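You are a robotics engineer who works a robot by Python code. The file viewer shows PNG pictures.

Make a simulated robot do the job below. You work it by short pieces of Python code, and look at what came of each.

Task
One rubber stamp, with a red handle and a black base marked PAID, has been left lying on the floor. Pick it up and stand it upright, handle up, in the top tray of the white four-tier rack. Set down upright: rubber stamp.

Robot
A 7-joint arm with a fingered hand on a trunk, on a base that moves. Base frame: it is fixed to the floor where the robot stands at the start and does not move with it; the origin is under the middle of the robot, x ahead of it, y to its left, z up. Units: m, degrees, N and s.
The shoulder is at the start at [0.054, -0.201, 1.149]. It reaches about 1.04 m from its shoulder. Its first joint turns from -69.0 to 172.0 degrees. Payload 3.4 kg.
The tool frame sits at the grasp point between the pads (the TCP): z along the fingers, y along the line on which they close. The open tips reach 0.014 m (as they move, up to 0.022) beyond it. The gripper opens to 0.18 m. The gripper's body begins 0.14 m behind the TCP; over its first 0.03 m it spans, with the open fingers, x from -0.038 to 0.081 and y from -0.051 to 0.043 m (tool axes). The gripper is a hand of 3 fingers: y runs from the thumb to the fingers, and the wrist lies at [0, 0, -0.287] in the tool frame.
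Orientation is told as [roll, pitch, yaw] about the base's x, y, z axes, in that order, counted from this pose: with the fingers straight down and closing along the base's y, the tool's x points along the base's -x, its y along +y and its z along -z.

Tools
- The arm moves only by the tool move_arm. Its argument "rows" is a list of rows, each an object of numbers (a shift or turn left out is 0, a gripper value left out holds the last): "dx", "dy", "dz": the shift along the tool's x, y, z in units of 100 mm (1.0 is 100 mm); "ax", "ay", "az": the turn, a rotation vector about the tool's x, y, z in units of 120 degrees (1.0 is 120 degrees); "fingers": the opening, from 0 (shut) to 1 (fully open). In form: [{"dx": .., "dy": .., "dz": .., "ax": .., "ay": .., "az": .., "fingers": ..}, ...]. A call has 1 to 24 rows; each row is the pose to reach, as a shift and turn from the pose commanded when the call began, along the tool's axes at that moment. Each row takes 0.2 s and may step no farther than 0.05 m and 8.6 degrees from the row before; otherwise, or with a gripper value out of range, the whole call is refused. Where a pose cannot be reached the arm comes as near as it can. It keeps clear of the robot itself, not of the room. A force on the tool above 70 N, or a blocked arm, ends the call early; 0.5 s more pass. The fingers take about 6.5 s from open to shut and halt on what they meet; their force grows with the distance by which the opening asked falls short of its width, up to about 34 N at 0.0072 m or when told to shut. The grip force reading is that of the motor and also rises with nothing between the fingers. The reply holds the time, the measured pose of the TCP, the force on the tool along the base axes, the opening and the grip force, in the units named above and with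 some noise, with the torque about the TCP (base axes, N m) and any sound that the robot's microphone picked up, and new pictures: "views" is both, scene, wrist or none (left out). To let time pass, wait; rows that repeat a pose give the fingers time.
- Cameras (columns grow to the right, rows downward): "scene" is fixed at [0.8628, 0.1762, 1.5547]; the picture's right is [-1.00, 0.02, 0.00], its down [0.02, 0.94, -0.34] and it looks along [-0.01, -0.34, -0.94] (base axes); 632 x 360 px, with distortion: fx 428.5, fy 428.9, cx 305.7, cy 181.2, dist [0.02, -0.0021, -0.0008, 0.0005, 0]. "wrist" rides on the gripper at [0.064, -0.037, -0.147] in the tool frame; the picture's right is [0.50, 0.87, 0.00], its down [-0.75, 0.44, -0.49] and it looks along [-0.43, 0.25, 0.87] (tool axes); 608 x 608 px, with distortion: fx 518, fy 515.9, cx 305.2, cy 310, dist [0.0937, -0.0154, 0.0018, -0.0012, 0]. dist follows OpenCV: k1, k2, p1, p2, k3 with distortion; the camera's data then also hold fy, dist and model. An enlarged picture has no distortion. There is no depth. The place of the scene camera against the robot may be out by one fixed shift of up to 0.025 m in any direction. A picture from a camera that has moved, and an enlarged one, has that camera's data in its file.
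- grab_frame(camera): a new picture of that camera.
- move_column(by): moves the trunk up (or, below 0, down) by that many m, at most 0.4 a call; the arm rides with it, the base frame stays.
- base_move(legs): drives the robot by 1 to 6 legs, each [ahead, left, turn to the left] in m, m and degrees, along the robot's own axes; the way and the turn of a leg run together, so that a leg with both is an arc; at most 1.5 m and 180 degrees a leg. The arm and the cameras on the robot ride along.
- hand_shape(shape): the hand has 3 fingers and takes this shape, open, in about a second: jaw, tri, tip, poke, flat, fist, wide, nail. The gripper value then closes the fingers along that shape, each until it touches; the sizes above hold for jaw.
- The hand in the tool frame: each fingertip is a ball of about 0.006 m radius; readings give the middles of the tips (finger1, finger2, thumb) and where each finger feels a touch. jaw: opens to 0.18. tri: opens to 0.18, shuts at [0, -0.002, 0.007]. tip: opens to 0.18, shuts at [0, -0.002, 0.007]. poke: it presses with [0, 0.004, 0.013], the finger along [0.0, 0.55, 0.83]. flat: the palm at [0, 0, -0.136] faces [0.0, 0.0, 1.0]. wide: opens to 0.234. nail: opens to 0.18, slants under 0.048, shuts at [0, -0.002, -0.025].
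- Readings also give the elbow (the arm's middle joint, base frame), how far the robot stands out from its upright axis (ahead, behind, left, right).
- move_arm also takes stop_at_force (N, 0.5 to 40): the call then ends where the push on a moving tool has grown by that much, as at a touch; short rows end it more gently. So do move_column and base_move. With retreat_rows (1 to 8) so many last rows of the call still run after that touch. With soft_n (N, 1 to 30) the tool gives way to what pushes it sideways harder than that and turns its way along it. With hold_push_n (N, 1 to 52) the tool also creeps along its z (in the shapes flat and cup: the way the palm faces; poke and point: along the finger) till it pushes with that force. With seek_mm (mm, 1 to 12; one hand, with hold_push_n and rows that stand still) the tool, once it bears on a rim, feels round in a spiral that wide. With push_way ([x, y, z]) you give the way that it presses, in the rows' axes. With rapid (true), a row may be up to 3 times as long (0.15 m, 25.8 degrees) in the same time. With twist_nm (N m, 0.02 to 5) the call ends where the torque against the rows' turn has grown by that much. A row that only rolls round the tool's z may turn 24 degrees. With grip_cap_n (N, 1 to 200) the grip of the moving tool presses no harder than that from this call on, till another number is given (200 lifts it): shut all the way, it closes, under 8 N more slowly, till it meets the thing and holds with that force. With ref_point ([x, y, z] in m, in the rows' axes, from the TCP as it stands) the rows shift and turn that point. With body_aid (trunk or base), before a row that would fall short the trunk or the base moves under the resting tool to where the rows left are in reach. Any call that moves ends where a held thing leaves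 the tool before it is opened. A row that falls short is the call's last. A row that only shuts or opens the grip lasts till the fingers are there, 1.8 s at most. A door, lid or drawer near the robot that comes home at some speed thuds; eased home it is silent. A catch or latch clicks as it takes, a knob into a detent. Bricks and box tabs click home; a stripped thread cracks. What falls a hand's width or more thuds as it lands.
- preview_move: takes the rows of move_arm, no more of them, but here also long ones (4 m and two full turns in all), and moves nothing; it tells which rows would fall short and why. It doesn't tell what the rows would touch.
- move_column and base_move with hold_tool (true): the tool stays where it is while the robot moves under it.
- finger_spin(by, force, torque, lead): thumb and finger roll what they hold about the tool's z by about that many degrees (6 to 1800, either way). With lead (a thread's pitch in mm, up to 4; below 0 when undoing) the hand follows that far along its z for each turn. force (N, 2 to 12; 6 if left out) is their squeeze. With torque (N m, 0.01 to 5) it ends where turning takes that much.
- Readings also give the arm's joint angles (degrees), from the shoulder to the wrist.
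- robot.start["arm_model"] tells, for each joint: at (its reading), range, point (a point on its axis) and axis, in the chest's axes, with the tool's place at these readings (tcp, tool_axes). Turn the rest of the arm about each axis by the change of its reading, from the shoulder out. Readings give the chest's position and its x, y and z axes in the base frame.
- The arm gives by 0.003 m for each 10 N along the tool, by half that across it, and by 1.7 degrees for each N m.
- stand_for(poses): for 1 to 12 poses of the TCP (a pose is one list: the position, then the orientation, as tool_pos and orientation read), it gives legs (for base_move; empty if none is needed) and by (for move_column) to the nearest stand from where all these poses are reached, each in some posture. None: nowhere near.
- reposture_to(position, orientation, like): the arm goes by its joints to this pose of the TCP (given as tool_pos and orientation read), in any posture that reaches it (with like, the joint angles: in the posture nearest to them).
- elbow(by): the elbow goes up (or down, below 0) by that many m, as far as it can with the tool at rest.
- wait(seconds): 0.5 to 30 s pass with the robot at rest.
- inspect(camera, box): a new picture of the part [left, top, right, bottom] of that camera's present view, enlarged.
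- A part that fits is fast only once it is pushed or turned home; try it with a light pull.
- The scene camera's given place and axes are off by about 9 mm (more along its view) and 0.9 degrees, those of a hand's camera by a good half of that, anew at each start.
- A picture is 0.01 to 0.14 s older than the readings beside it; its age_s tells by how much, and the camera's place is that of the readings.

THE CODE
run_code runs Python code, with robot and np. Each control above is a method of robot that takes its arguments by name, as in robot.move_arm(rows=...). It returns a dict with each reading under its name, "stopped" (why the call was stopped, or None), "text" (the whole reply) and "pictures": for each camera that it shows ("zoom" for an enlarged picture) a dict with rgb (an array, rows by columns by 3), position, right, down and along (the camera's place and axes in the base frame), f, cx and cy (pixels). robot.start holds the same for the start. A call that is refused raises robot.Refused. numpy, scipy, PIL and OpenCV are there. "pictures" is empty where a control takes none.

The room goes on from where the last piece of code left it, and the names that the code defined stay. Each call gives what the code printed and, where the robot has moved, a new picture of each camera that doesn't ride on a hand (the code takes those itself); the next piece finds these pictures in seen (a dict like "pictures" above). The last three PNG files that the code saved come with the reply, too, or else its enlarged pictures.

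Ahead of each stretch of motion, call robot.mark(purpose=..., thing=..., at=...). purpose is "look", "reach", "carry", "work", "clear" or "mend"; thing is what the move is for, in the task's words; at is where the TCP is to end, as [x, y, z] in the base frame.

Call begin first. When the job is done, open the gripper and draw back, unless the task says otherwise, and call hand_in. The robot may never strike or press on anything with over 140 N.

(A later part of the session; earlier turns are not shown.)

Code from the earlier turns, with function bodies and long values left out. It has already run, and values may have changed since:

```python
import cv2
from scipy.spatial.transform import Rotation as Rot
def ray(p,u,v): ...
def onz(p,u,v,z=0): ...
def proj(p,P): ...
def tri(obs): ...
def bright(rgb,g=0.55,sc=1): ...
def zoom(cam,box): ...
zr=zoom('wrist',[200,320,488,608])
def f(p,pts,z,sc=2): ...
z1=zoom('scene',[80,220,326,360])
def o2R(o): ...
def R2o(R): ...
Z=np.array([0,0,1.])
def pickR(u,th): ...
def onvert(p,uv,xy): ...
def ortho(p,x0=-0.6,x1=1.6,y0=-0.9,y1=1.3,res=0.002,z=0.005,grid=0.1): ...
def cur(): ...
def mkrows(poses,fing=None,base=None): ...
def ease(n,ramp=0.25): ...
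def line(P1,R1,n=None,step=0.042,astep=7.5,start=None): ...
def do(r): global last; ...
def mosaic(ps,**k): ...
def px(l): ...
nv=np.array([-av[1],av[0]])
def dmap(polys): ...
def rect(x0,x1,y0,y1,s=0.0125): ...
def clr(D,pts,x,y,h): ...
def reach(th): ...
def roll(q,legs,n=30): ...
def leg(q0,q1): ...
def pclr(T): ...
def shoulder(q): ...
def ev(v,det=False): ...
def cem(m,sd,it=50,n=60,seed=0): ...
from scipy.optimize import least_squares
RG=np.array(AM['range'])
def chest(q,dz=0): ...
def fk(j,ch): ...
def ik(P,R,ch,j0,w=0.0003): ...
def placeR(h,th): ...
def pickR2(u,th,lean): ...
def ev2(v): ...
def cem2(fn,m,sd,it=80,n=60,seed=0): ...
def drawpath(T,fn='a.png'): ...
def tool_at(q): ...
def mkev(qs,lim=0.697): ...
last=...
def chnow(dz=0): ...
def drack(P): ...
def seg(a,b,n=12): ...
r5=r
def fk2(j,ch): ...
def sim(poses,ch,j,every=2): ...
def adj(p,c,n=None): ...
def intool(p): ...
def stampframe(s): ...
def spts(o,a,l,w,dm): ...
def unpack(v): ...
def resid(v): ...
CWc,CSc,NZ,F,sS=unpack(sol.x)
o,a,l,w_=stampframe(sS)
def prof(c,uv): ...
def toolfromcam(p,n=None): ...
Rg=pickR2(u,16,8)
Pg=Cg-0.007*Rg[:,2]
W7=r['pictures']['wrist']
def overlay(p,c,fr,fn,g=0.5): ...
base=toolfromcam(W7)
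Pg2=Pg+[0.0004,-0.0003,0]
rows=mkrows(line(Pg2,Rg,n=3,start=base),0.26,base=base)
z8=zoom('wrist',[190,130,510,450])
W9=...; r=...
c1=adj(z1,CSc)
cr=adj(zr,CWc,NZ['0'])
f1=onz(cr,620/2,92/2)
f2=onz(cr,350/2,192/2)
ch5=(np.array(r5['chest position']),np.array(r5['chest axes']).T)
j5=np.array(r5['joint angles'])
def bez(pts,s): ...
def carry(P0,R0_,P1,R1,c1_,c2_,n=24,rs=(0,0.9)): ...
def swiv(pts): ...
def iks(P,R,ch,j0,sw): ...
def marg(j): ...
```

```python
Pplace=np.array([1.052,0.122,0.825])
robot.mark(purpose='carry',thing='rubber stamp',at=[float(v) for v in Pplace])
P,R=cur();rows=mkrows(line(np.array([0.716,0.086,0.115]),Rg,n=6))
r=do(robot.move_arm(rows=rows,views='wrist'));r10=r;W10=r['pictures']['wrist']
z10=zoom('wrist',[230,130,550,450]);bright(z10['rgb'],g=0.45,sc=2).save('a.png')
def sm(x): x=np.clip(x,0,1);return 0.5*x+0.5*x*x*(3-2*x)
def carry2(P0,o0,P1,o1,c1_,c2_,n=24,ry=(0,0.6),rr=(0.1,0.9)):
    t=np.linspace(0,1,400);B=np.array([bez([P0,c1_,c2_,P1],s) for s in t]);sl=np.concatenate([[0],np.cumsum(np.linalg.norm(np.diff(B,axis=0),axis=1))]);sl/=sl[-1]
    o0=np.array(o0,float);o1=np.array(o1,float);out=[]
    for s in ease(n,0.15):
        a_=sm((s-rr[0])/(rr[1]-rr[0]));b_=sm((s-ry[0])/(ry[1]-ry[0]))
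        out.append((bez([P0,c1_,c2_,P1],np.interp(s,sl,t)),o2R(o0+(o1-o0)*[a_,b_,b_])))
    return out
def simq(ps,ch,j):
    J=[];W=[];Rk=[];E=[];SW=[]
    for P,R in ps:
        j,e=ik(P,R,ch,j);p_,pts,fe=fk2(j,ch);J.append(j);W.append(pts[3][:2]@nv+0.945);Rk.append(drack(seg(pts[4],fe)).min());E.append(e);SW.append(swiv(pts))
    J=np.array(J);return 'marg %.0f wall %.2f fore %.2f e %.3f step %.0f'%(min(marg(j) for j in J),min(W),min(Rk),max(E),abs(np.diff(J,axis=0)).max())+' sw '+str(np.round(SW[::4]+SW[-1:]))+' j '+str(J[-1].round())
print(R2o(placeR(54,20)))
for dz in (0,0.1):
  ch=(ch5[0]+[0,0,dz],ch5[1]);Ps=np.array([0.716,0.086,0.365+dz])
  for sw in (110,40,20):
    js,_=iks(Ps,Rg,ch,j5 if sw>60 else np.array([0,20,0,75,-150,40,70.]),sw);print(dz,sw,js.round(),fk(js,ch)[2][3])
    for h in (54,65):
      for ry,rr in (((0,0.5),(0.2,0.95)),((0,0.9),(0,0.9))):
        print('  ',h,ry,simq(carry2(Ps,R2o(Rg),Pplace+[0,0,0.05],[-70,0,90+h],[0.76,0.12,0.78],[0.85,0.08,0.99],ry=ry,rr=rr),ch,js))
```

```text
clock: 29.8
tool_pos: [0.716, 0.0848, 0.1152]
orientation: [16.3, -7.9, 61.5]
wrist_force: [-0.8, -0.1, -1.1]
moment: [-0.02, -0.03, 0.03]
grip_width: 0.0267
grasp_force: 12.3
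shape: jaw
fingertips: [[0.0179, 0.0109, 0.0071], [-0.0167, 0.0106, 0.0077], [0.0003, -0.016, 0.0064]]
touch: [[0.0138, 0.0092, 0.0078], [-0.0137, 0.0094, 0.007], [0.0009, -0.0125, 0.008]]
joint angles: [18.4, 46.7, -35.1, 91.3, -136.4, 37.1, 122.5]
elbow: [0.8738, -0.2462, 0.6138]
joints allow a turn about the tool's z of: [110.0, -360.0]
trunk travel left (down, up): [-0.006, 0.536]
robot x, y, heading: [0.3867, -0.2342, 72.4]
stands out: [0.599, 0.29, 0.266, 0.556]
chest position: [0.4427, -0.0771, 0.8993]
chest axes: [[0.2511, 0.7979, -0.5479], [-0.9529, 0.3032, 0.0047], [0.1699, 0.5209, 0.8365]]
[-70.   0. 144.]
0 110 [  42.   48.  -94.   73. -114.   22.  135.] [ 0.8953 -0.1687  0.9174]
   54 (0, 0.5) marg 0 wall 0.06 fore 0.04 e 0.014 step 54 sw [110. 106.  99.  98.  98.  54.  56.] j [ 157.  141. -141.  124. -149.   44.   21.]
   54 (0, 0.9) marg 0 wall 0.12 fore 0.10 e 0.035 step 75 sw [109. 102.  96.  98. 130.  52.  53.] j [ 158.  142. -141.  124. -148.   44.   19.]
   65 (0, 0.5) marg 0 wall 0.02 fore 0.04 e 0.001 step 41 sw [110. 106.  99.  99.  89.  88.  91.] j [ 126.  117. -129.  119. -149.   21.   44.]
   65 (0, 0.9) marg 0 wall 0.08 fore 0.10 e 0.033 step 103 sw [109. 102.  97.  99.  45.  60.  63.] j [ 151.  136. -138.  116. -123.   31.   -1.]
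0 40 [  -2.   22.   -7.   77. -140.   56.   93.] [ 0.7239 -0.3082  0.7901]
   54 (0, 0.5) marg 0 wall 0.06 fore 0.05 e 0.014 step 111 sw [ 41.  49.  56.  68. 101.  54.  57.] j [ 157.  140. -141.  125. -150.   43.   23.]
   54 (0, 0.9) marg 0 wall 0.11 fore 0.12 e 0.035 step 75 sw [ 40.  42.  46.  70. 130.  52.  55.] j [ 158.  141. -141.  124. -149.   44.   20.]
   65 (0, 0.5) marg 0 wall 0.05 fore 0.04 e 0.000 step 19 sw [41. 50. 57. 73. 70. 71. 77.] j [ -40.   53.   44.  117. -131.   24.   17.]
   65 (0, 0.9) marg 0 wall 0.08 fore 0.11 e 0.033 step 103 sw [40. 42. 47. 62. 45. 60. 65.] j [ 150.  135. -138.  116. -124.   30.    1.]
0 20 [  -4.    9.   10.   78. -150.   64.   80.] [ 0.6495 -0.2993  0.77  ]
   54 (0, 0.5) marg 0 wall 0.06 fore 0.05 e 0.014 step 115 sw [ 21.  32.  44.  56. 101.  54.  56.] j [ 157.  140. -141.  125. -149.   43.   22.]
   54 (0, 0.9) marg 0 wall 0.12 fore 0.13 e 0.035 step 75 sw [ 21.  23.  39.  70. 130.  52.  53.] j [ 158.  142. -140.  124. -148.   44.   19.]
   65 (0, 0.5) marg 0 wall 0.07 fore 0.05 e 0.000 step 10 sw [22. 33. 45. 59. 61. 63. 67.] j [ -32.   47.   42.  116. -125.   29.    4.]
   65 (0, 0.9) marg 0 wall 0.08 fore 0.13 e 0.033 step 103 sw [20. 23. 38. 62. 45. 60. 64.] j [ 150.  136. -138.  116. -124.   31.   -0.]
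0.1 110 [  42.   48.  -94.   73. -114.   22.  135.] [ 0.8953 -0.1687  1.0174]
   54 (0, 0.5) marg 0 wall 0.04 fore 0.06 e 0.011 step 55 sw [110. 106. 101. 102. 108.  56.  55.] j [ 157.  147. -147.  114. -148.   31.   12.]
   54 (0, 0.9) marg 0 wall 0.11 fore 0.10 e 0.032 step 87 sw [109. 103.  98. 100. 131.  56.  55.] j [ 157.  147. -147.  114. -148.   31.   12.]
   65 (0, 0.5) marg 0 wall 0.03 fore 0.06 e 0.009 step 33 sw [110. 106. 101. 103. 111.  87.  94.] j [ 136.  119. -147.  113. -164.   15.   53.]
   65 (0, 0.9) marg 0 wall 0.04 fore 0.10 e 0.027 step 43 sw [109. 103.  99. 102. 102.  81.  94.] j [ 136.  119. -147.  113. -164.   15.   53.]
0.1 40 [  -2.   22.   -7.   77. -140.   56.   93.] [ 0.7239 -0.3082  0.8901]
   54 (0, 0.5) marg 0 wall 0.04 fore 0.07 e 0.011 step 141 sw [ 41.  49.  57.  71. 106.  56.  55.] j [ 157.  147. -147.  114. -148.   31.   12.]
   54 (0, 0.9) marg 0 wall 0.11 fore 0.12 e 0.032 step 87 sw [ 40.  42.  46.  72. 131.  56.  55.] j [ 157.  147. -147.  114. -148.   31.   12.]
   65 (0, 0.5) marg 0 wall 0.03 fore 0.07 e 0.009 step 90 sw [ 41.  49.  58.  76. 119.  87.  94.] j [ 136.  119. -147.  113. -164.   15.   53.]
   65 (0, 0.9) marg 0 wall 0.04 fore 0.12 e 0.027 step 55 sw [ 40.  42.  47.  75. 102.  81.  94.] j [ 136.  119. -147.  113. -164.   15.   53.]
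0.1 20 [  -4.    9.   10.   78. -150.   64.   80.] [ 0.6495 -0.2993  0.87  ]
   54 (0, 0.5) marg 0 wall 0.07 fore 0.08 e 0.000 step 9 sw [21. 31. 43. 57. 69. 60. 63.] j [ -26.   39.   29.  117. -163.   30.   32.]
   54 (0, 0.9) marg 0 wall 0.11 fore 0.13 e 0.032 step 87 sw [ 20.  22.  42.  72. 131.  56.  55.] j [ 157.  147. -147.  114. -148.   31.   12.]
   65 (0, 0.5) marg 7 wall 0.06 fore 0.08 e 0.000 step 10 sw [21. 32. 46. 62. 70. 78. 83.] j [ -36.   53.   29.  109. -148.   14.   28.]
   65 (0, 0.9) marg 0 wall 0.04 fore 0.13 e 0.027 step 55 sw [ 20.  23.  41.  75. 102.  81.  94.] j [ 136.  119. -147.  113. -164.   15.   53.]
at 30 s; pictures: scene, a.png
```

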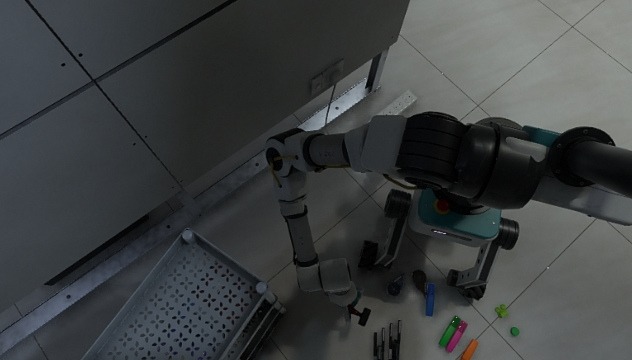

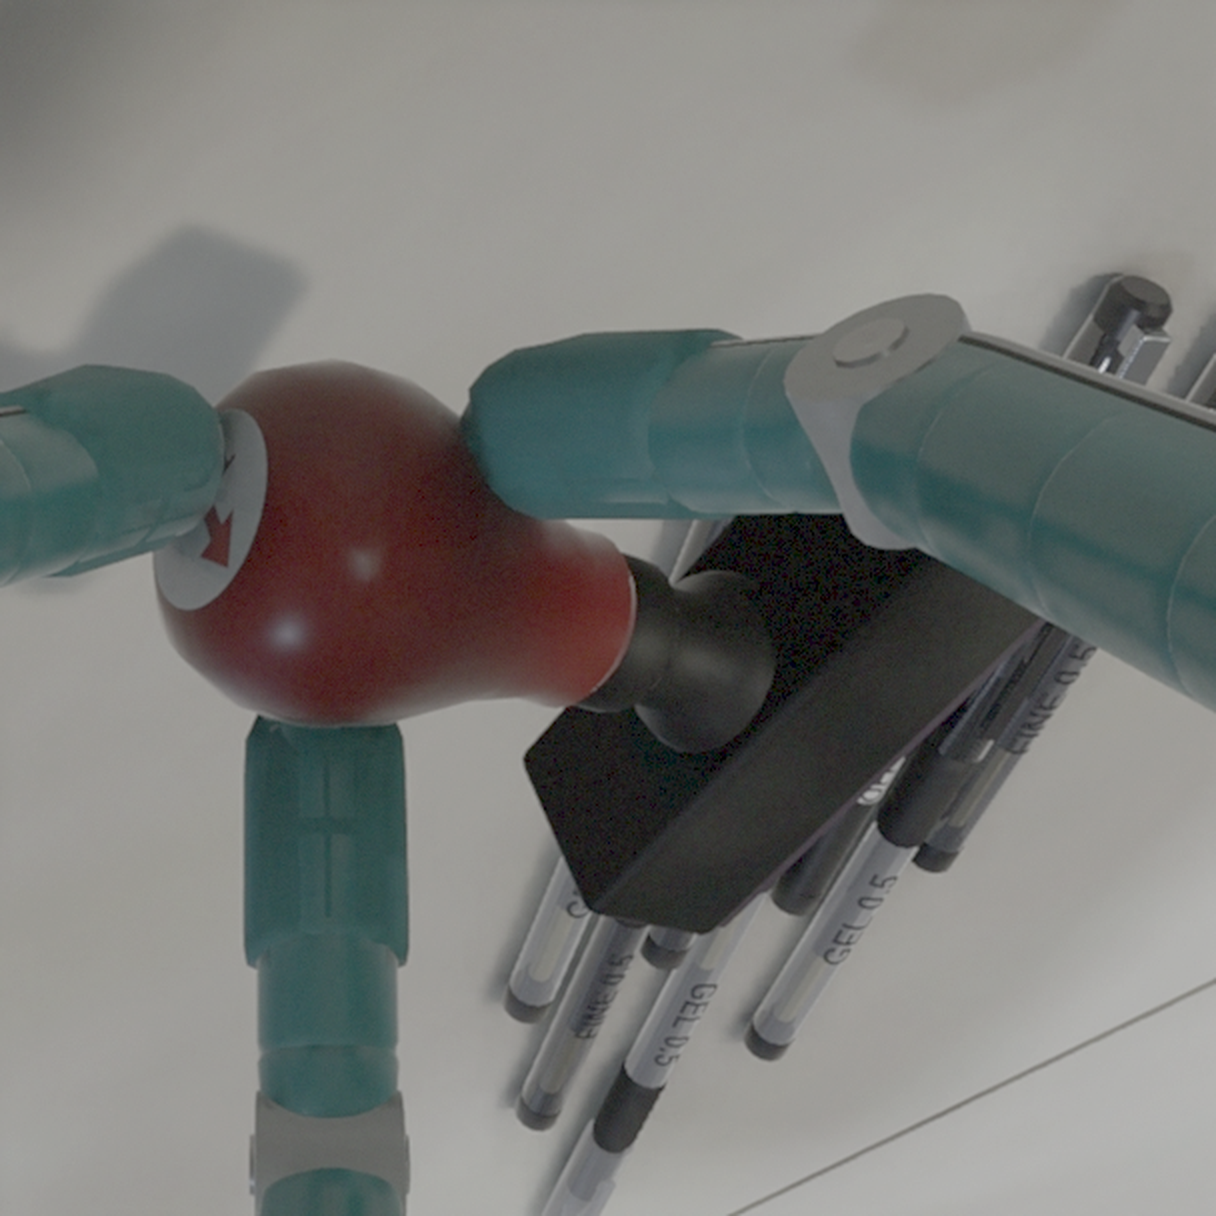

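```python
pc0=np.array([0.930,0.087]);e1=np.array([0.810,-0.586]);e2=np.array([0.586,0.810])
for dz in (0.05,0.15,0.27):
  ch=(ch5[0]+[0,0,dz],ch5[1]);Ps=np.array([0.716,0.086,0.365+dz]);js,_=iks(Ps,Rg,ch,j5,108)
  for al in (0.08,0.13):
    Pp=np.append(pc0+0.08*e1+al*e2,0.82)
    for h in (5,-10,-22,-36):
        ps=carry2(Ps,R2o(Rg),Pp+[0,0,0.06],[-70,0,90+h],[0.74,0.14,0.82],[0.85,0.17,0.97],ry=(0,0.9),rr=(0,0.9),n=16)
        ps+=line(Pp,ps[-1][1],n=2,start=ps[-1])
        print(dz,al,h,simq(ps,ch,js))
```

```text
0.05 0.08 5 marg 0 wall 0.25 fore 0.10 e 0.000 step 13 sw [107.  93.  93. 122. 129. 132.] j [ 102.   49. -138.  108. -150.  102.  145.]
0.05 0.08 -10 marg 0 wall 0.25 fore 0.10 e 0.000 step 13 sw [107.  92.  94. 124. 131. 133.] j [ 102.   40. -138.   94. -133.  102.  149.]
0.05 0.08 -22 marg 0 wall 0.25 fore 0.10 e 0.000 step 14 sw [107.  91.  95. 126. 132. 133.] j [ 100.   36. -137.   82. -122.  104.  148.]
0.05 0.08 -36 marg 0 wall 0.25 fore 0.10 e 0.000 step 14 sw [106.  91.  96. 128. 134. 135.] j [  97.   32. -137.   66. -111.  105.  146.]
0.05 0.13 5 marg 0 wall 0.25 fore 0.10 e 0.000 step 13 sw [107.  93.  93. 119. 127. 130.] j [ 100.   48. -134.  100. -151.   97.  138.]
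0.05 0.13 -10 marg 0 wall 0.25 fore 0.10 e 0.000 step 14 sw [107.  92.  95. 121. 125. 127.] j [  97.   42. -128.   86. -139.  102.  139.]
0.05 0.13 -22 marg 0 wall 0.25 fore 0.10 e 0.000 step 14 sw [107.  91.  96. 124. 131. 133.] j [  97.   35. -133.   72. -125.  101.  140.]
0.05 0.13 -36 marg 0 wall 0.25 fore 0.10 e 0.000 step 14 sw [106.  91.  96. 128. 135. 136.] j [  94.   28. -135.   53. -113.  102.  137.]
0.15 0.08 5 marg 0 wall 0.25 fore 0.10 e 0.000 step 12 sw [107.  94.  95. 115. 124. 126.] j [  80.   48. -123.   96. -160.  101.  143.]
0.15 0.08 -10 marg 0 wall 0.25 fore 0.10 e 0.000 step 13 sw [107.  93.  93. 117. 124. 126.] j [  82.   40. -123.   82. -145.  102.  146.]
0.15 0.08 -22 marg 0 wall 0.25 fore 0.10 e 0.000 step 13 sw [107.  92.  92. 118. 126. 128.] j [  82.   35. -124.   69. -133.  102.  146.]
0.15 0.08 -36 marg 0 wall 0.25 fore 0.10 e 0.000 step 13 sw [107.  92.  91. 121. 128. 130.] j [  80.   29. -124.   51. -122.  103.  143.]
0.15 0.13 5 marg 1 wall 0.25 fore 0.10 e 0.000 step 13 sw [107.  94.  95. 112. 122. 123.] j [  78.   47. -117.   88. -162.   96.  136.]
0.15 0.13 -10 marg 0 wall 0.25 fore 0.10 e 0.000 step 13 sw [107.  93.  94. 114. 122. 124.] j [  79.   39. -117.   73. -148.   98.  138.]
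0.15 0.13 -22 marg 0 wall 0.25 fore 0.10 e 0.000 step 13 sw [107.  92.  92. 116. 125. 126.] j [  79.   32. -118.   58. -137.   99.  138.]
0.15 0.13 -36 marg 0 wall 0.25 fore 0.10 e 0.000 step 13 sw [107.  92.  91. 120. 128. 131.] j [  77.   23. -118.   33. -127.   99.  132.]
0.27 0.08 5 marg 0 wall 0.26 fore 0.16 e 0.000 step 11 sw [107.  96.  98. 118. 128. 130.] j [  65.   38. -119.   74. -164.   92.  147.]
0.27 0.08 -10 marg 7 wall 0.26 fore 0.16 e 0.000 step 12 sw [107.  95.  97. 114. 123. 124.] j [  63.   32. -112.   60. -154.   94.  144.]
0.27 0.08 -22 marg 5 wall 0.26 fore 0.16 e 0.000 step 12 sw [107.  94.  96. 112. 120. 122.] j [  62.   26. -107.   44. -148.   94.  140.]
0.27 0.08 -36 marg 0 wall 0.26 fore 0.16 e 0.002 step 23 sw [107.  93.  94. 111. 125. 171.] j [  58.   11.  -79.    7. -164.   88.  129.]
0.27 0.13 5 marg 1 wall 0.26 fore 0.16 e 0.000 step 11 sw [107.  96.  99. 119. 130. 132.] j [  66.   35. -117.   64. -163.   85.  143.]
0.27 0.13 -10 marg 10 wall 0.26 fore 0.16 e 0.000 step 12 sw [107.  95.  98. 117. 126. 128.] j [  64.   27. -112.   47. -152.   87.  139.]
0.27 0.13 -22 marg 8 wall 0.26 fore 0.16 e 0.000 step 14 sw [107.  94.  96. 113. 124. 135.] j [  61.   17. -102.   22. -150.   84.  131.]
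0.27 0.13 -36 marg 0 wall 0.26 fore 0.16 e 0.023 step 19 sw [107.  93.  95. 115. 173. 173.] j [  61.   12.  -79.    7. -164.   83.  126.]
at 30 s; pictures: none, as the robot has not moved
```

```python
def fitheld(zp,obs,x0=None):
    c=adj(intool(zp),CWc)
    def fr(x):
        M=cv2.Rodrigues(x[3:])[0]@M0;return x[:3],M[:,0],M[:,1],M[:,2]
    def f_(x):
        o_,a_,l_,w2=fr(x);d=spts(o_,a_,l_,w2,sS[5:]);out=[]
        for n,uv in obs.get('pts',{}).items():out+=list(proj(c,d[n])[0]*2+0.5-uv)
        for (n1,n2),uv in obs.get('edges',[]):
            p1,p2=proj(c,[d[n1],d[n2]])*2+0.5;t=(p2-p1)/np.linalg.norm(p2-p1);v=np.array(uv)-p1;out.append(t[0]*v[1]-t[1]*v[0])
        return np.array(out)
    P9,R9=toolfromcam(W9);M0=R9.T@np.stack([a,l,w_],1);x0=np.concatenate([R9.T@(o-P9),np.zeros(3)])
    s=least_squares(f_,x0,x_scale=[.001]*3+[.01]*3);sd=np.sqrt(np.diag(np.linalg.inv(s.jac.T@s.jac)))*2
    print('res',s.fun.round(1),'shift',s.x[:3]-x0[:3],'turn',np.degrees(s.x[3:]),'sd',sd[:3],np.degrees(sd[3:]));return fr(s.x)
H10=fitheld(z10,dict(pts=dict(b4l=(522,758),b4=(591,913),b3=(711,937),top=(213,509)),edges=[(('b3','b2'),(985,671)),(('b4','b1'),(860,620)),(('b4l','b1l'),(733,518)),(('b4l','b1l'),(567,707))]))
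print(H10);overlay(z10,adj(intool(z10),CWc),H10,'a.png',g=0.45)
dz=0.15;ch=(ch5[0]+[0,0,dz],ch5[1]);Ps=np.array([0.716,0.086,0.365+dz]);js,_=iks(Ps,Rg,ch,j5,108)
Pp=np.append(pc0+0.08*e1+0.12*e2,0.82);print(Pp)
for h,c1_,c2_,rr in [(-10,[0.74,0.14,0.82],[0.85,0.17,0.97],(0,1)),(-10,[0.76,0.2,0.82],[0.88,0.24,0.97],(0,1)),(0,[0.76,0.2,0.82],[0.88,0.22,0.97],(0,1))]:
    ps=carry2(Ps,R2o(Rg),Pp+[0,0,0.05],[-70,0,90+h],c1_,c2_,ry=(0,0.7),rr=rr,n=20);ps+=line(Pp,ps[-1][1],n=2,start=ps[-1]);sim(ps,ch,js);print()
p_,pts,fe=fk2(np.array(last['joint angles']),chnow());print(fe,drack(fe))
zz=zoom('scene',[220,230,430,350]);bright(zz['rgb'],sc=2).save('b.png')
```

```text
res [ 0.5  2.5 -1.  -1.9 -0.1 -1.4 -1.4 -0.9  4.  -5.3  0.  -1.5] shift [0.0003 0.0029 0.0022] turn [ 0.3635 -0.7037 -1.3065] sd [0.0004 0.0004 0.0008] [0.4234 0.3288 0.1547]
(array([0.0015, 0.0629, 0.032 ]), array([-0.0309, -0.937 , -0.3481]), array([-0.9918, -0.0144,  0.1268]), array([-0.1238,  0.3492, -0.9289]))
[1.0651 0.1373 0.82  ]
0 [0.717 0.088 0.525] [  41.   49.  -91.   76. -117.   26.  136.] e0.0000 elb [ 0.9  -0.18  1.07] fe [0.827 0.041 0.795] rack el 0.358 fore 0.103 hand 0.169 wall 0.26
2 [0.722 0.097 0.576] [  46.   52.  -89.   86. -124.   38.  145.] e0.0000 elb [ 0.91 -0.17  1.09] fe [0.811 0.073 0.856] rack el 0.370 fore 0.128 hand 0.177 wall 0.25
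4 [0.733 0.109 0.645] [  54.   53.  -89.   96. -127.   56.  149.] e0.0000 elb [ 0.93 -0.15  1.12] fe [0.784 0.117 0.936] rack el 0.382 fore 0.202 hand 0.189 wall 0.26
6 [0.75  0.121 0.713] [  62.   51.  -89.  101. -126.   75.  150.] e0.0000 elb [ 0.93 -0.12  1.15] fe [0.751 0.159 1.006] rack el 0.390 fore 0.275 hand 0.175 wall 0.29
8 [0.776 0.133 0.779] [  70.   47.  -90.  103. -126.   91.  149.] e0.0000 elb [ 0.92 -0.08  1.17] fe [0.72  0.195 1.062] rack el 0.401 fore 0.329 hand 0.153 wall 0.32
10 [0.814 0.143 0.839] [  76.   44.  -93.  102. -128.  104.  146.] e0.0000 elb [ 0.91 -0.05  1.19] fe [0.702 0.22  1.1  ] rack el 0.419 fore 0.366 hand 0.132 wall 0.35
12 [0.869 0.15  0.883] [  81.   44.  -97.  101. -132.  111.  141.] e0.0000 elb [ 0.91 -0.04  1.22] fe [0.707 0.232 1.116] rack el 0.438 fore 0.385 hand 0.123 wall 0.36
14 [0.938 0.15  0.901] [  84.   45. -102.   97. -139.  113.  137.] e0.0000 elb [ 0.92 -0.05  1.23] fe [0.737 0.235 1.099] rack el 0.449 fore 0.373 hand 0.114 wall 0.35
16 [1.008 0.145 0.891] [  84.   45. -108.   91. -146.  110.  135.] e0.0000 elb [ 0.92 -0.05  1.22] fe [0.78  0.233 1.057] rack el 0.446 fore 0.331 hand 0.101 wall 0.34
18 [1.056 0.139 0.874] [  82.   45. -111.   85. -151.  106.  135.] e0.0000 elb [ 0.92 -0.05  1.21] fe [0.816 0.228 1.02 ] rack el 0.437 fore 0.286 hand 0.084 wall 0.34
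20 [1.065 0.137 0.845] [  79.   43. -111.   80. -152.  103.  136.] e0.0000 elb [ 0.91 -0.05  1.19] fe [0.823 0.228 0.987] rack el 0.420 fore 0.256 hand 0.055 wall 0.35
21 [1.065 0.137 0.82 ] [  76.   41. -111.   76. -152.  101.  137.] e0.0000 elb [ 0.9  -0.04  1.18] fe [0.823 0.229 0.961] rack el 0.405 fore 0.237 hand 0.030 wall 0.36

0 [0.717 0.09  0.525] [  41.   49.  -91.   75. -116.   26.  136.] e0.0000 elb [ 0.9  -0.17  1.07] fe [0.828 0.042 0.794] rack el 0.357 fore 0.102 hand 0.168 wall 0.26
2 [0.726 0.107 0.573] [  47.   51.  -89.   84. -122.   38.  143.] e0.0000 elb [ 0.91 -0.16  1.09] fe [0.816 0.082 0.853] rack el 0.366 fore 0.122 hand 0.172 wall 0.26
4 [0.74  0.132 0.64 ] [  55.   51.  -89.   91. -124.   55.  146.] e0.0000 elb [ 0.92 -0.14  1.12] fe [0.792 0.137 0.93 ] rack el 0.376 fore 0.196 hand 0.185 wall 0.28
6 [0.76  0.154 0.706] [  64.   48.  -90.   94. -124.   73.  147.] e0.0000 elb [ 0.92 -0.1   1.14] fe [0.763 0.189 0.999] rack el 0.385 fore 0.269 hand 0.175 wall 0.31
8 [0.787 0.174 0.77 ] [  72.   43.  -92.   94. -125.   88.  145.] e0.0000 elb [ 0.91 -0.06  1.17] fe [0.735 0.233 1.054] rack el 0.399 fore 0.327 hand 0.161 wall 0.35
10 [0.825 0.19  0.83 ] [  78.   40.  -95.   92. -127.  100.  142.] e0.0000 elb [ 0.9  -0.03  1.2 ] fe [0.716 0.263 1.094] rack el 0.419 fore 0.368 hand 0.145 wall 0.38
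12 [0.878 0.196 0.878] [  84.   39.  -99.   91. -131.  107.  137.] e0.0000 elb [ 0.9  -0.01  1.22] fe [0.718 0.275 1.113] rack el 0.441 fore 0.391 hand 0.134 wall 0.39
14 [0.945 0.187 0.9  ] [  88.   40. -107.   90. -136.  108.  136.] e0.0000 elb [ 0.9  -0.02  1.24] fe [0.745 0.271 1.1  ] rack el 0.460 fore 0.385 hand 0.118 wall 0.38
16 [1.013 0.163 0.892] [  87.   42. -112.   87. -143.  107.  135.] e0.0000 elb [ 0.91 -0.03  1.23] fe [0.785 0.251 1.058] rack el 0.454 fore 0.337 hand 0.102 wall 0.36
18 [1.057 0.142 0.874] [  84.   44. -114.   84. -148.  105.  136.] e0.0000 elb [ 0.92 -0.05  1.22] fe [0.817 0.233 1.019] rack el 0.443 fore 0.286 hand 0.084 wall 0.35
20 [1.065 0.137 0.845] [  80.   43. -114.   79. -150.  103.  137.] e0.0000 elb [ 0.91 -0.04  1.2 ] fe [0.823 0.229 0.986] rack el 0.425 fore 0.256 hand 0.055 wall 0.36
21 [1.065 0.137 0.82 ] [  78.   41. -114.   75. -150.  101.  138.] e0.0000 elb [ 0.9  -0.04  1.18] fe [0.823 0.23  0.96 ] rack el 0.409 fore 0.237 hand 0.030 wall 0.37

0 [0.717 0.09  0.525] [  41.   49.  -91.   75. -116.   25.  136.] e0.0000 elb [ 0.9  -0.17  1.07] fe [0.828 0.042 0.794] rack el 0.357 fore 0.102 hand 0.168 wall 0.26
2 [0.726 0.107 0.573] [  47.   51.  -90.   83. -121.   37.  141.] e0.0000 elb [ 0.91 -0.16  1.09] fe [0.817 0.082 0.852] rack el 0.366 fore 0.121 hand 0.171 wall 0.26
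4 [0.74  0.13  0.639] [  55.   51.  -90.   91. -124.   55.  144.] e0.0000 elb [ 0.92 -0.14  1.12] fe [0.794 0.135 0.929] rack el 0.377 fore 0.194 hand 0.184 wall 0.28
6 [0.76  0.151 0.705] [  64.   48.  -91.   95. -125.   72.  143.] e0.0000 elb [ 0.92 -0.1   1.15] fe [0.763 0.183 0.998] rack el 0.387 fore 0.269 hand 0.174 wall 0.31
8 [0.787 0.169 0.769] [  72.   45.  -93.   97. -126.   87.  141.] e0.0000 elb [ 0.91 -0.06  1.17] fe [0.731 0.218 1.054] rack el 0.403 fore 0.327 hand 0.159 wall 0.34
10 [0.824 0.183 0.829] [  79.   43.  -97.   98. -130.   98.  138.] e0.0000 elb [ 0.91 -0.04  1.2 ] fe [0.708 0.236 1.095] rack el 0.426 fore 0.368 hand 0.142 wall 0.36
12 [0.877 0.188 0.877] [  84.   43. -101.  100. -135.  104.  134.] e0.0000 elb [ 0.91 -0.03  1.23] fe [0.708 0.235 1.114] rack el 0.448 fore 0.389 hand 0.130 wall 0.36
14 [0.944 0.179 0.9  ] [  87.   45. -106.  100. -143.  107.  132.] e0.0000 elb [ 0.92 -0.05  1.24] fe [0.734 0.224 1.102] rack el 0.461 fore 0.378 hand 0.116 wall 0.35
16 [1.012 0.159 0.893] [  86.   48. -112.   97. -151.  105.  133.] e0.0000 elb [ 0.93 -0.06  1.24] fe [0.773 0.204 1.06 ] rack el 0.460 fore 0.329 hand 0.103 wall 0.33
18 [1.057 0.141 0.874] [  83.   49. -115.   94. -157.  103.  134.] e0.0000 elb [ 0.93 -0.08  1.22] fe [0.805 0.187 1.021] rack el 0.450 fore 0.278 hand 0.085 wall 0.32
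20 [1.065 0.137 0.845] [  80.   48. -115.   89. -159.  101.  135.] e0.0000 elb [ 0.93 -0.07  1.2 ] fe [0.811 0.185 0.987] rack el 0.432 fore 0.246 hand 0.055 wall 0.32
21 [1.065 0.137 0.82 ] [  77.   46. -114.   86. -159.   99.  137.] e0.0000 elb [ 0.92 -0.07  1.19] fe [0.811 0.186 0.961] rack el 0.417 fore 0.227 hand 0.030 wall 0.33

[0.8292 0.0202 0.3819] [0.1118]
at 30 s; pictures: a.png, b.png
```

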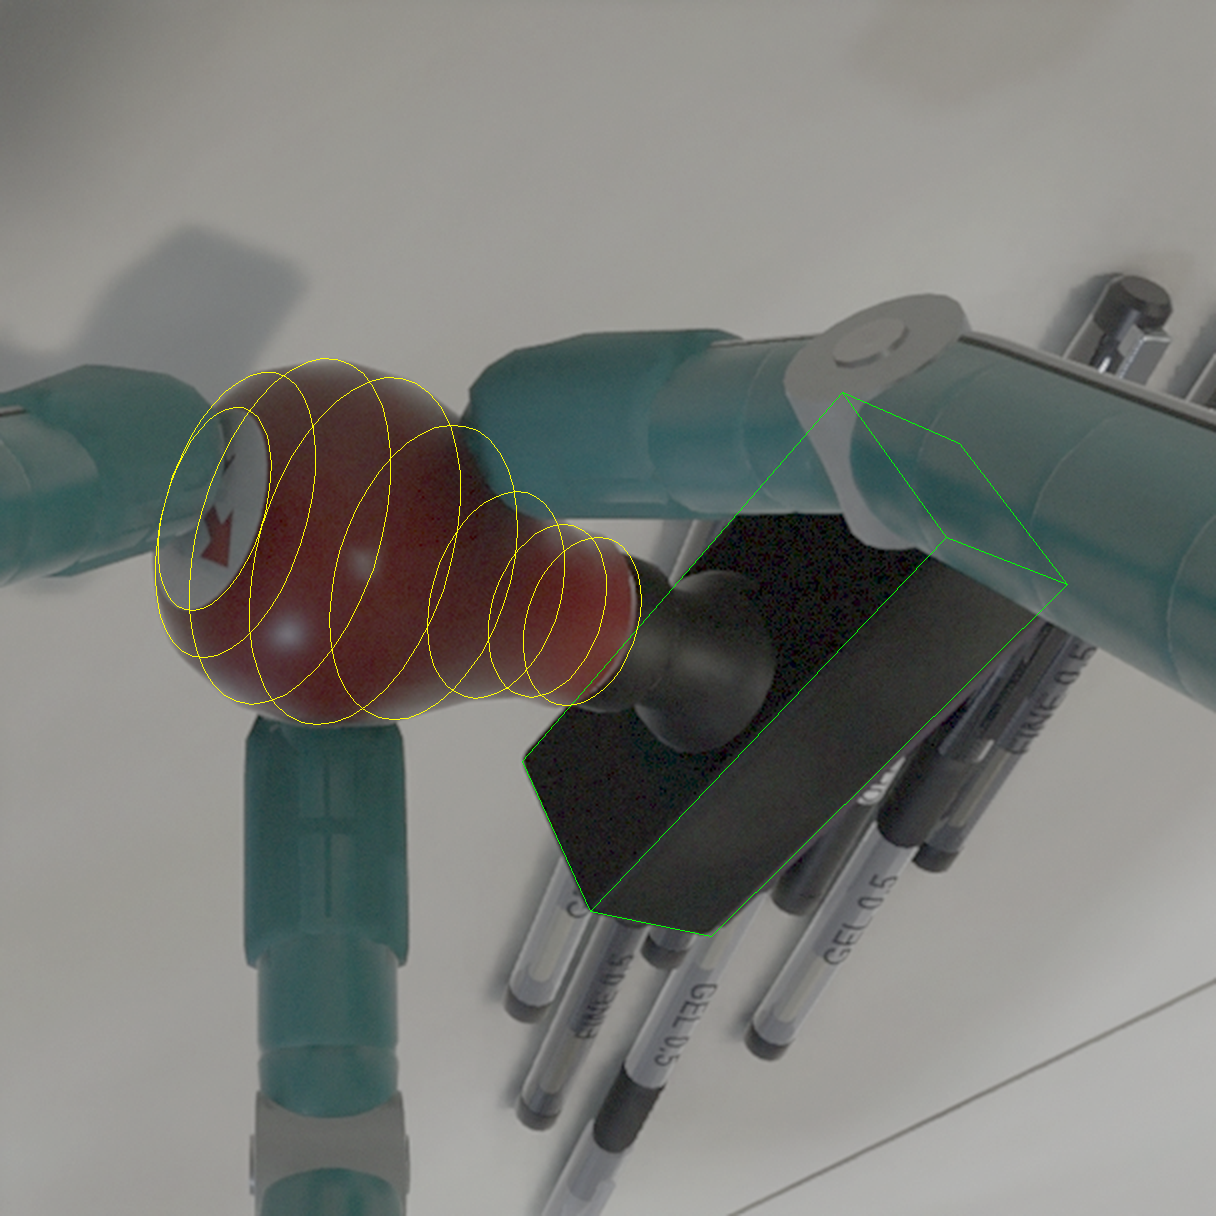

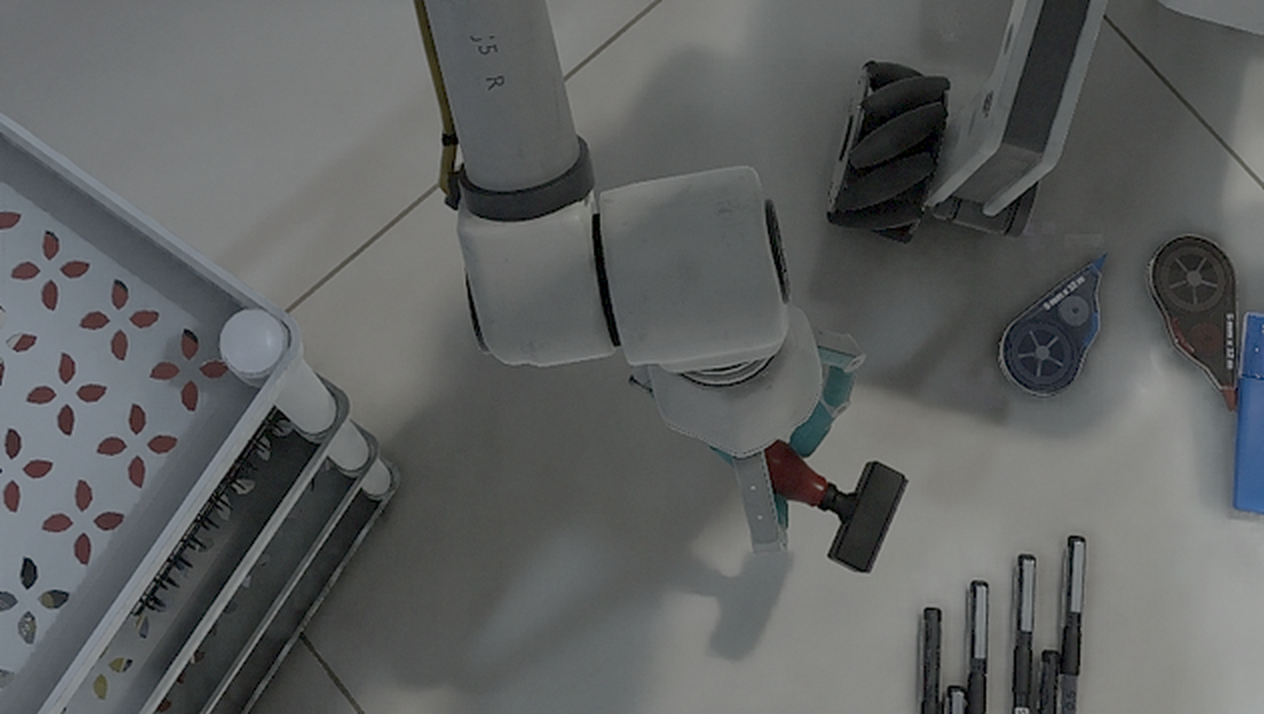

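```python
def upright(Hs,h):
    R=placeR(h,20);av_=R@Hs[1];ax=np.cross(av_,Z);return Rot.from_rotvec(ax/np.linalg.norm(ax)*np.arcsin(np.linalg.norm(ax))).as_matrix()@R
Rp=upright(H10,-10);ztray=0.752;Bp=np.append(pc0+0.08*e1+0.125*e2,ztray+0.0025);Pp=Bp-Rp@H10[0];print(R2o(Rp),Bp,Pp)
robot.mark(purpose='carry',thing='rubber stamp',at=[float(v) for v in Pp.round(3)])
r=do(robot.move_column(by=0.4));r11=r
z11=zoom('wrist',[230,130,550,450]);overlay(z11,adj(intool(z11),CWc),H10,'a.png',g=0.45)
P,R=cur()
ps=carry2(P,R2o(R),Pp+[0,0,0.05],R2o(Rp),[0.755,0.2,0.83],[0.88,0.24,0.99],ry=(0,0.7),rr=(0,1),n=22)
ps2=line(Pp,Rp,n=2,start=ps[-1]);sim(ps+ps2,chnow(),np.array(last['joint angles']))
d=spts(*H10,sS[5:]);HPts=np.array(list(d.values())+[[0,-0.067,-0.066],[0.058,0.034,-0.066],[-0.058,0.034,-0.066],[0.08,-0.05,-0.147]])
print([round(drack(P_+HPts@R_.T).min(),3) for P_,R_ in ps])
print(robot.preview_move(rows=mkrows(ps+ps2))['text'])
```

```text
[-69.6197  -1.7722  79.9941] [1.068  0.1414 0.7545] [1.0599 0.1421 0.8246]
clock: 35.1
tool_pos: [0.7167, 0.0859, 0.5145]
orientation: [16.1, -8.1, 61.8]
wrist_force: [0.5, -0.7, -0.2]
moment: [0.0, -0.03, 0.0]
grip_width: 0.0267
grasp_force: 12.3
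shape: jaw
fingertips: [[0.0179, 0.0109, 0.0071], [-0.0169, 0.0118, 0.0068], [0.0001, -0.0155, 0.0075]]
touch: [[0.0141, 0.0103, 0.008], [-0.0138, 0.0097, 0.0068], [0.0003, -0.013, 0.008]]
joint angles: [2.6, 33.0, -28.2, 71.3, -130.5, 48.1, 104.0]
elbow: [0.7854, -0.2957, 0.9711]
trunk travel left (down, up): [-0.406, 0.136]
robot x, y, heading: [0.3867, -0.2342, 72.4]
stands out: [0.459, 0.291, 0.266, 0.483]
chest position: [0.3944, -0.2296, 1.3004]
chest axes: [[0.3031, 0.9529, -0.0144], [-0.9529, 0.3032, 0.0044], [0.0085, 0.0124, 0.9999]]
0 [0.718 0.089 0.523] [   3.   33.  -28.   72. -130.   49.  104.] e0.0000 elb [ 0.79 -0.29  0.97] fe [0.831 0.006 0.783] rack el 0.424 fore 0.119 hand 0.167 wall 0.23
2 [0.724 0.104 0.565] [   6.   35.  -29.   79. -136.   58.  112.] e0.0000 elb [ 0.8  -0.28  0.98] fe [0.824 0.041 0.835] rack el 0.414 fore 0.115 hand 0.171 wall 0.23
4 [0.735 0.126 0.627] [  12.   37.  -30.   88. -142.   73.  119.] e0.0000 elb [ 0.82 -0.25  0.99] fe [0.807 0.093 0.911] rack el 0.391 fore 0.167 hand 0.184 wall 0.25
6 [0.751 0.146 0.688] [  20.   36.  -34.   92. -147.   88.  122.] e0.0000 elb [ 0.83 -0.21  1.01] fe [0.781 0.142 0.981] rack el 0.365 fore 0.230 hand 0.181 wall 0.27
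8 [0.772 0.165 0.749] [  29.   34.  -38.   94. -152.  102.  122.] e0.0000 elb [ 0.83 -0.16  1.02] fe [0.753 0.184 1.042] rack el 0.345 fore 0.269 hand 0.170 wall 0.31
10 [0.8   0.182 0.807] [  38.   33.  -43.   94. -158.  112.  119.] e0.0000 elb [ 0.83 -0.12  1.05] fe [0.729 0.217 1.091] rack el 0.337 fore 0.292 hand 0.156 wall 0.34
12 [0.839 0.194 0.86 ] [  54.   36.  -63.   91. -151.  115.  123.] e0.0000 elb [ 0.86 -0.08  1.12] fe [0.714 0.246 1.122] rack el 0.366 fore 0.334 hand 0.149 wall 0.36
14 [0.892 0.197 0.899] [  66.   39.  -78.   89. -148.  115.  125.] e0.0000 elb [ 0.88 -0.06  1.17] fe [0.722 0.258 1.132] rack el 0.407 fore 0.370 hand 0.142 wall 0.36
16 [0.956 0.186 0.912] [  68.   41.  -84.   87. -154.  114.  123.] e0.0000 elb [ 0.89 -0.07  1.18] fe [0.751 0.252 1.114] rack el 0.419 fore 0.365 hand 0.126 wall 0.35
18 [1.017 0.164 0.898] [  69.   43.  -92.   83. -158.  110.  125.] e0.0000 elb [ 0.9  -0.08  1.19] fe [0.788 0.237 1.069] rack el 0.424 fore 0.331 hand 0.108 wall 0.33
20 [1.053 0.146 0.879] [  67.   44.  -95.   80. -161.  107.  126.] e0.0000 elb [ 0.9  -0.09  1.18] fe [0.814 0.223 1.033] rack el 0.419 fore 0.293 hand 0.089 wall 0.32
22 [1.06  0.142 0.85 ] [  65.   43.  -95.   76. -162.  104.  128.] e0.0000 elb [ 0.89 -0.09  1.17] fe [0.819 0.221 1.   ] rack el 0.405 fore 0.264 hand 0.060 wall 0.33
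23 [1.06  0.142 0.825] [  63.   41.  -95.   72. -163.  102.  129.] e0.0000 elb [ 0.88 -0.08  1.15] fe [0.819 0.222 0.974] rack el 0.393 fore 0.244 hand 0.035 wall 0.34
[np.float64(0.139), np.float64(0.136), np.float64(0.132), np.float64(0.127), np.float64(0.123), np.float64(0.121), np.float64(0.121), np.float64(0.121), np.float64(0.129), np.float64(0.145), np.float64(0.146), np.float64(0.143), np.float64(0.134), np.float64(0.116), np.float64(0.095), np.float64(0.072), np.float64(0.053), np.float64(0.045), np.float64(0.036), np.float64(0.026), np.float64(0.019), np.float64(0.014)]
every row is in reach
fingertips at the last pose, as now bent (base frame): [[1.06, 0.125, 0.811], [1.066, 0.159, 0.812], [1.072, 0.14, 0.837]]
at 35 s; pictures: scene, a.png
```

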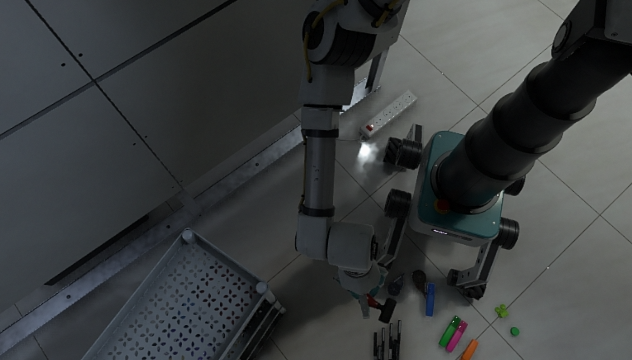

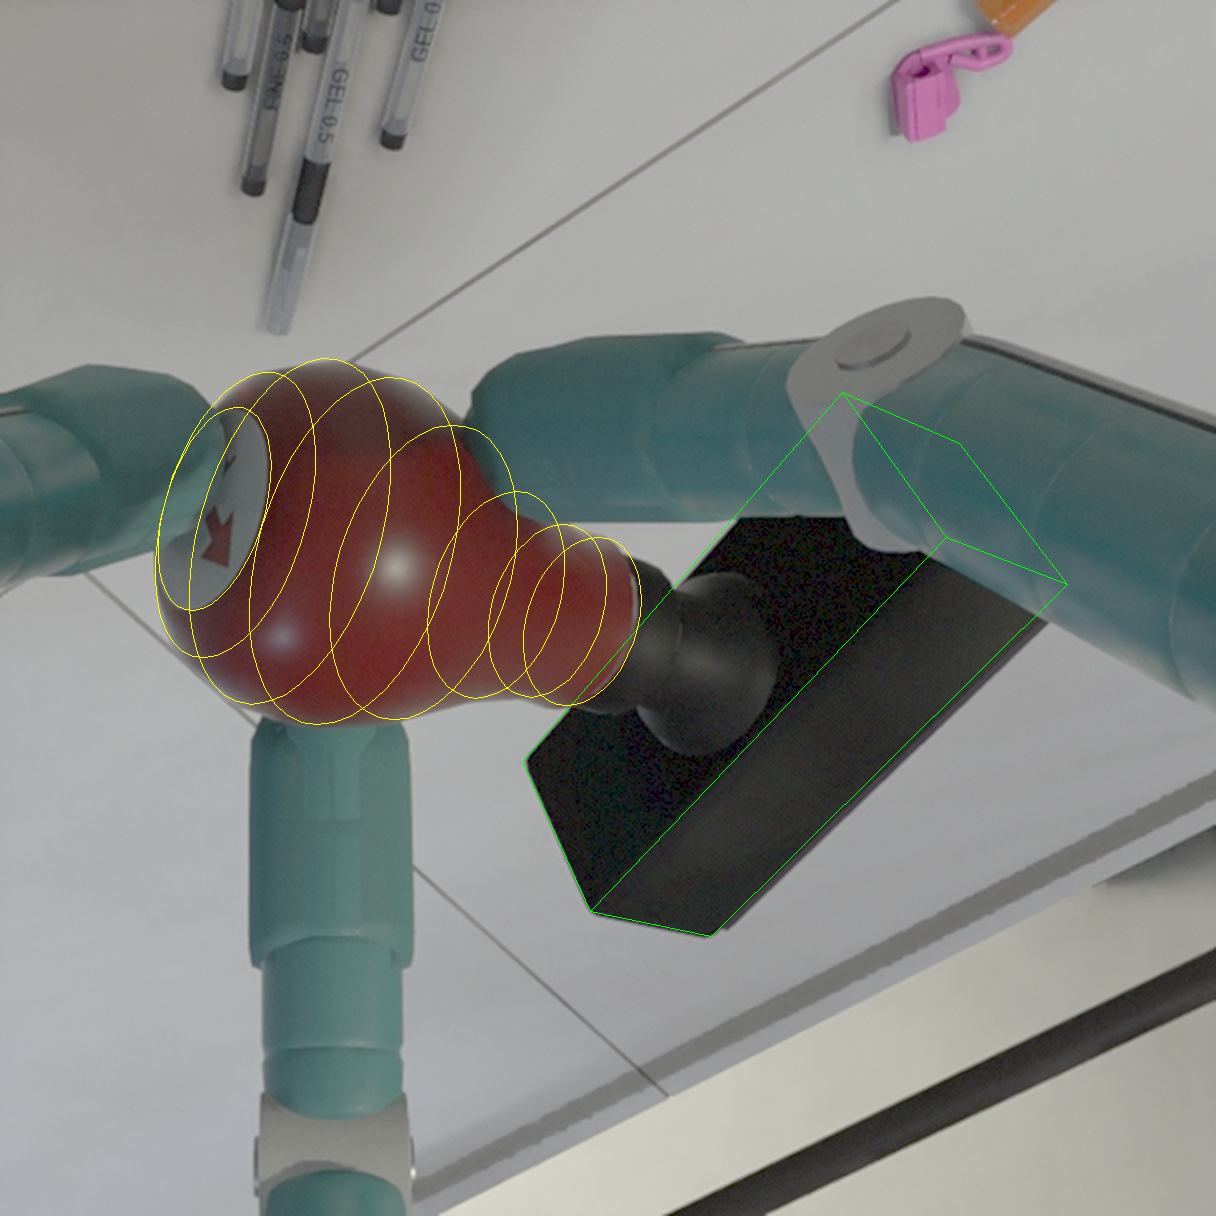

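```python
robot.mark(purpose='carry',thing='rubber stamp',at=[float(v) for v in Pp.round(3)])
r=do(robot.move_arm(rows=mkrows(ps),views='both'));r12=r;W12=r['pictures']['wrist'];S12=r['pictures']['scene']
z12=zoom('wrist',[230,130,550,450]);overlay(z12,adj(intool(z12),CWc),H10,'a.png',g=0.45)
bright(W12['rgb'],sc=2).save('b.png')
zs12=zoom('scene',[80,220,326,360]);bright(zs12['rgb'],sc=2.5).save('c.png')
```

```text
clock: 40.0
tool_pos: [1.0602, 0.1431, 0.875]
orientation: [-69.3, -1.3, 79.4]
wrist_force: [0.2, 0.0, -0.1]
moment: [-0.03, -0.01, -0.02]
grip_width: 0.0262
grasp_force: 12.0
shape: jaw
fingertips: [[0.0168, 0.011, 0.0072], [-0.0176, 0.0113, 0.0064], [0.0004, -0.017, 0.0076]]
touch: [[0.0141, 0.0093, 0.0069], [-0.0148, 0.0095, 0.0066], [0.0005, -0.0132, 0.0077]]
joint angles: [80.5, 39.8, -118.4, 77.1, -144.8, 101.3, 136.9]
elbow: [0.8926, -0.0461, 1.232]
joints allow a turn about the tool's z of: [40.0, -320.0]
trunk travel left (down, up): [-0.406, 0.136]
robot x, y, heading: [0.3867, -0.2342, 72.4]
stands out: [0.632, 0.29, 0.266, 0.55]
chest position: [0.3958, -0.228, 1.301]
chest axes: [[0.303, 0.9528, -0.0162], [-0.9529, 0.3031, 0.0045], [0.0092, 0.014, 0.9999]]
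at 40 s; pictures: scene, a.png, b.png, c.png
```

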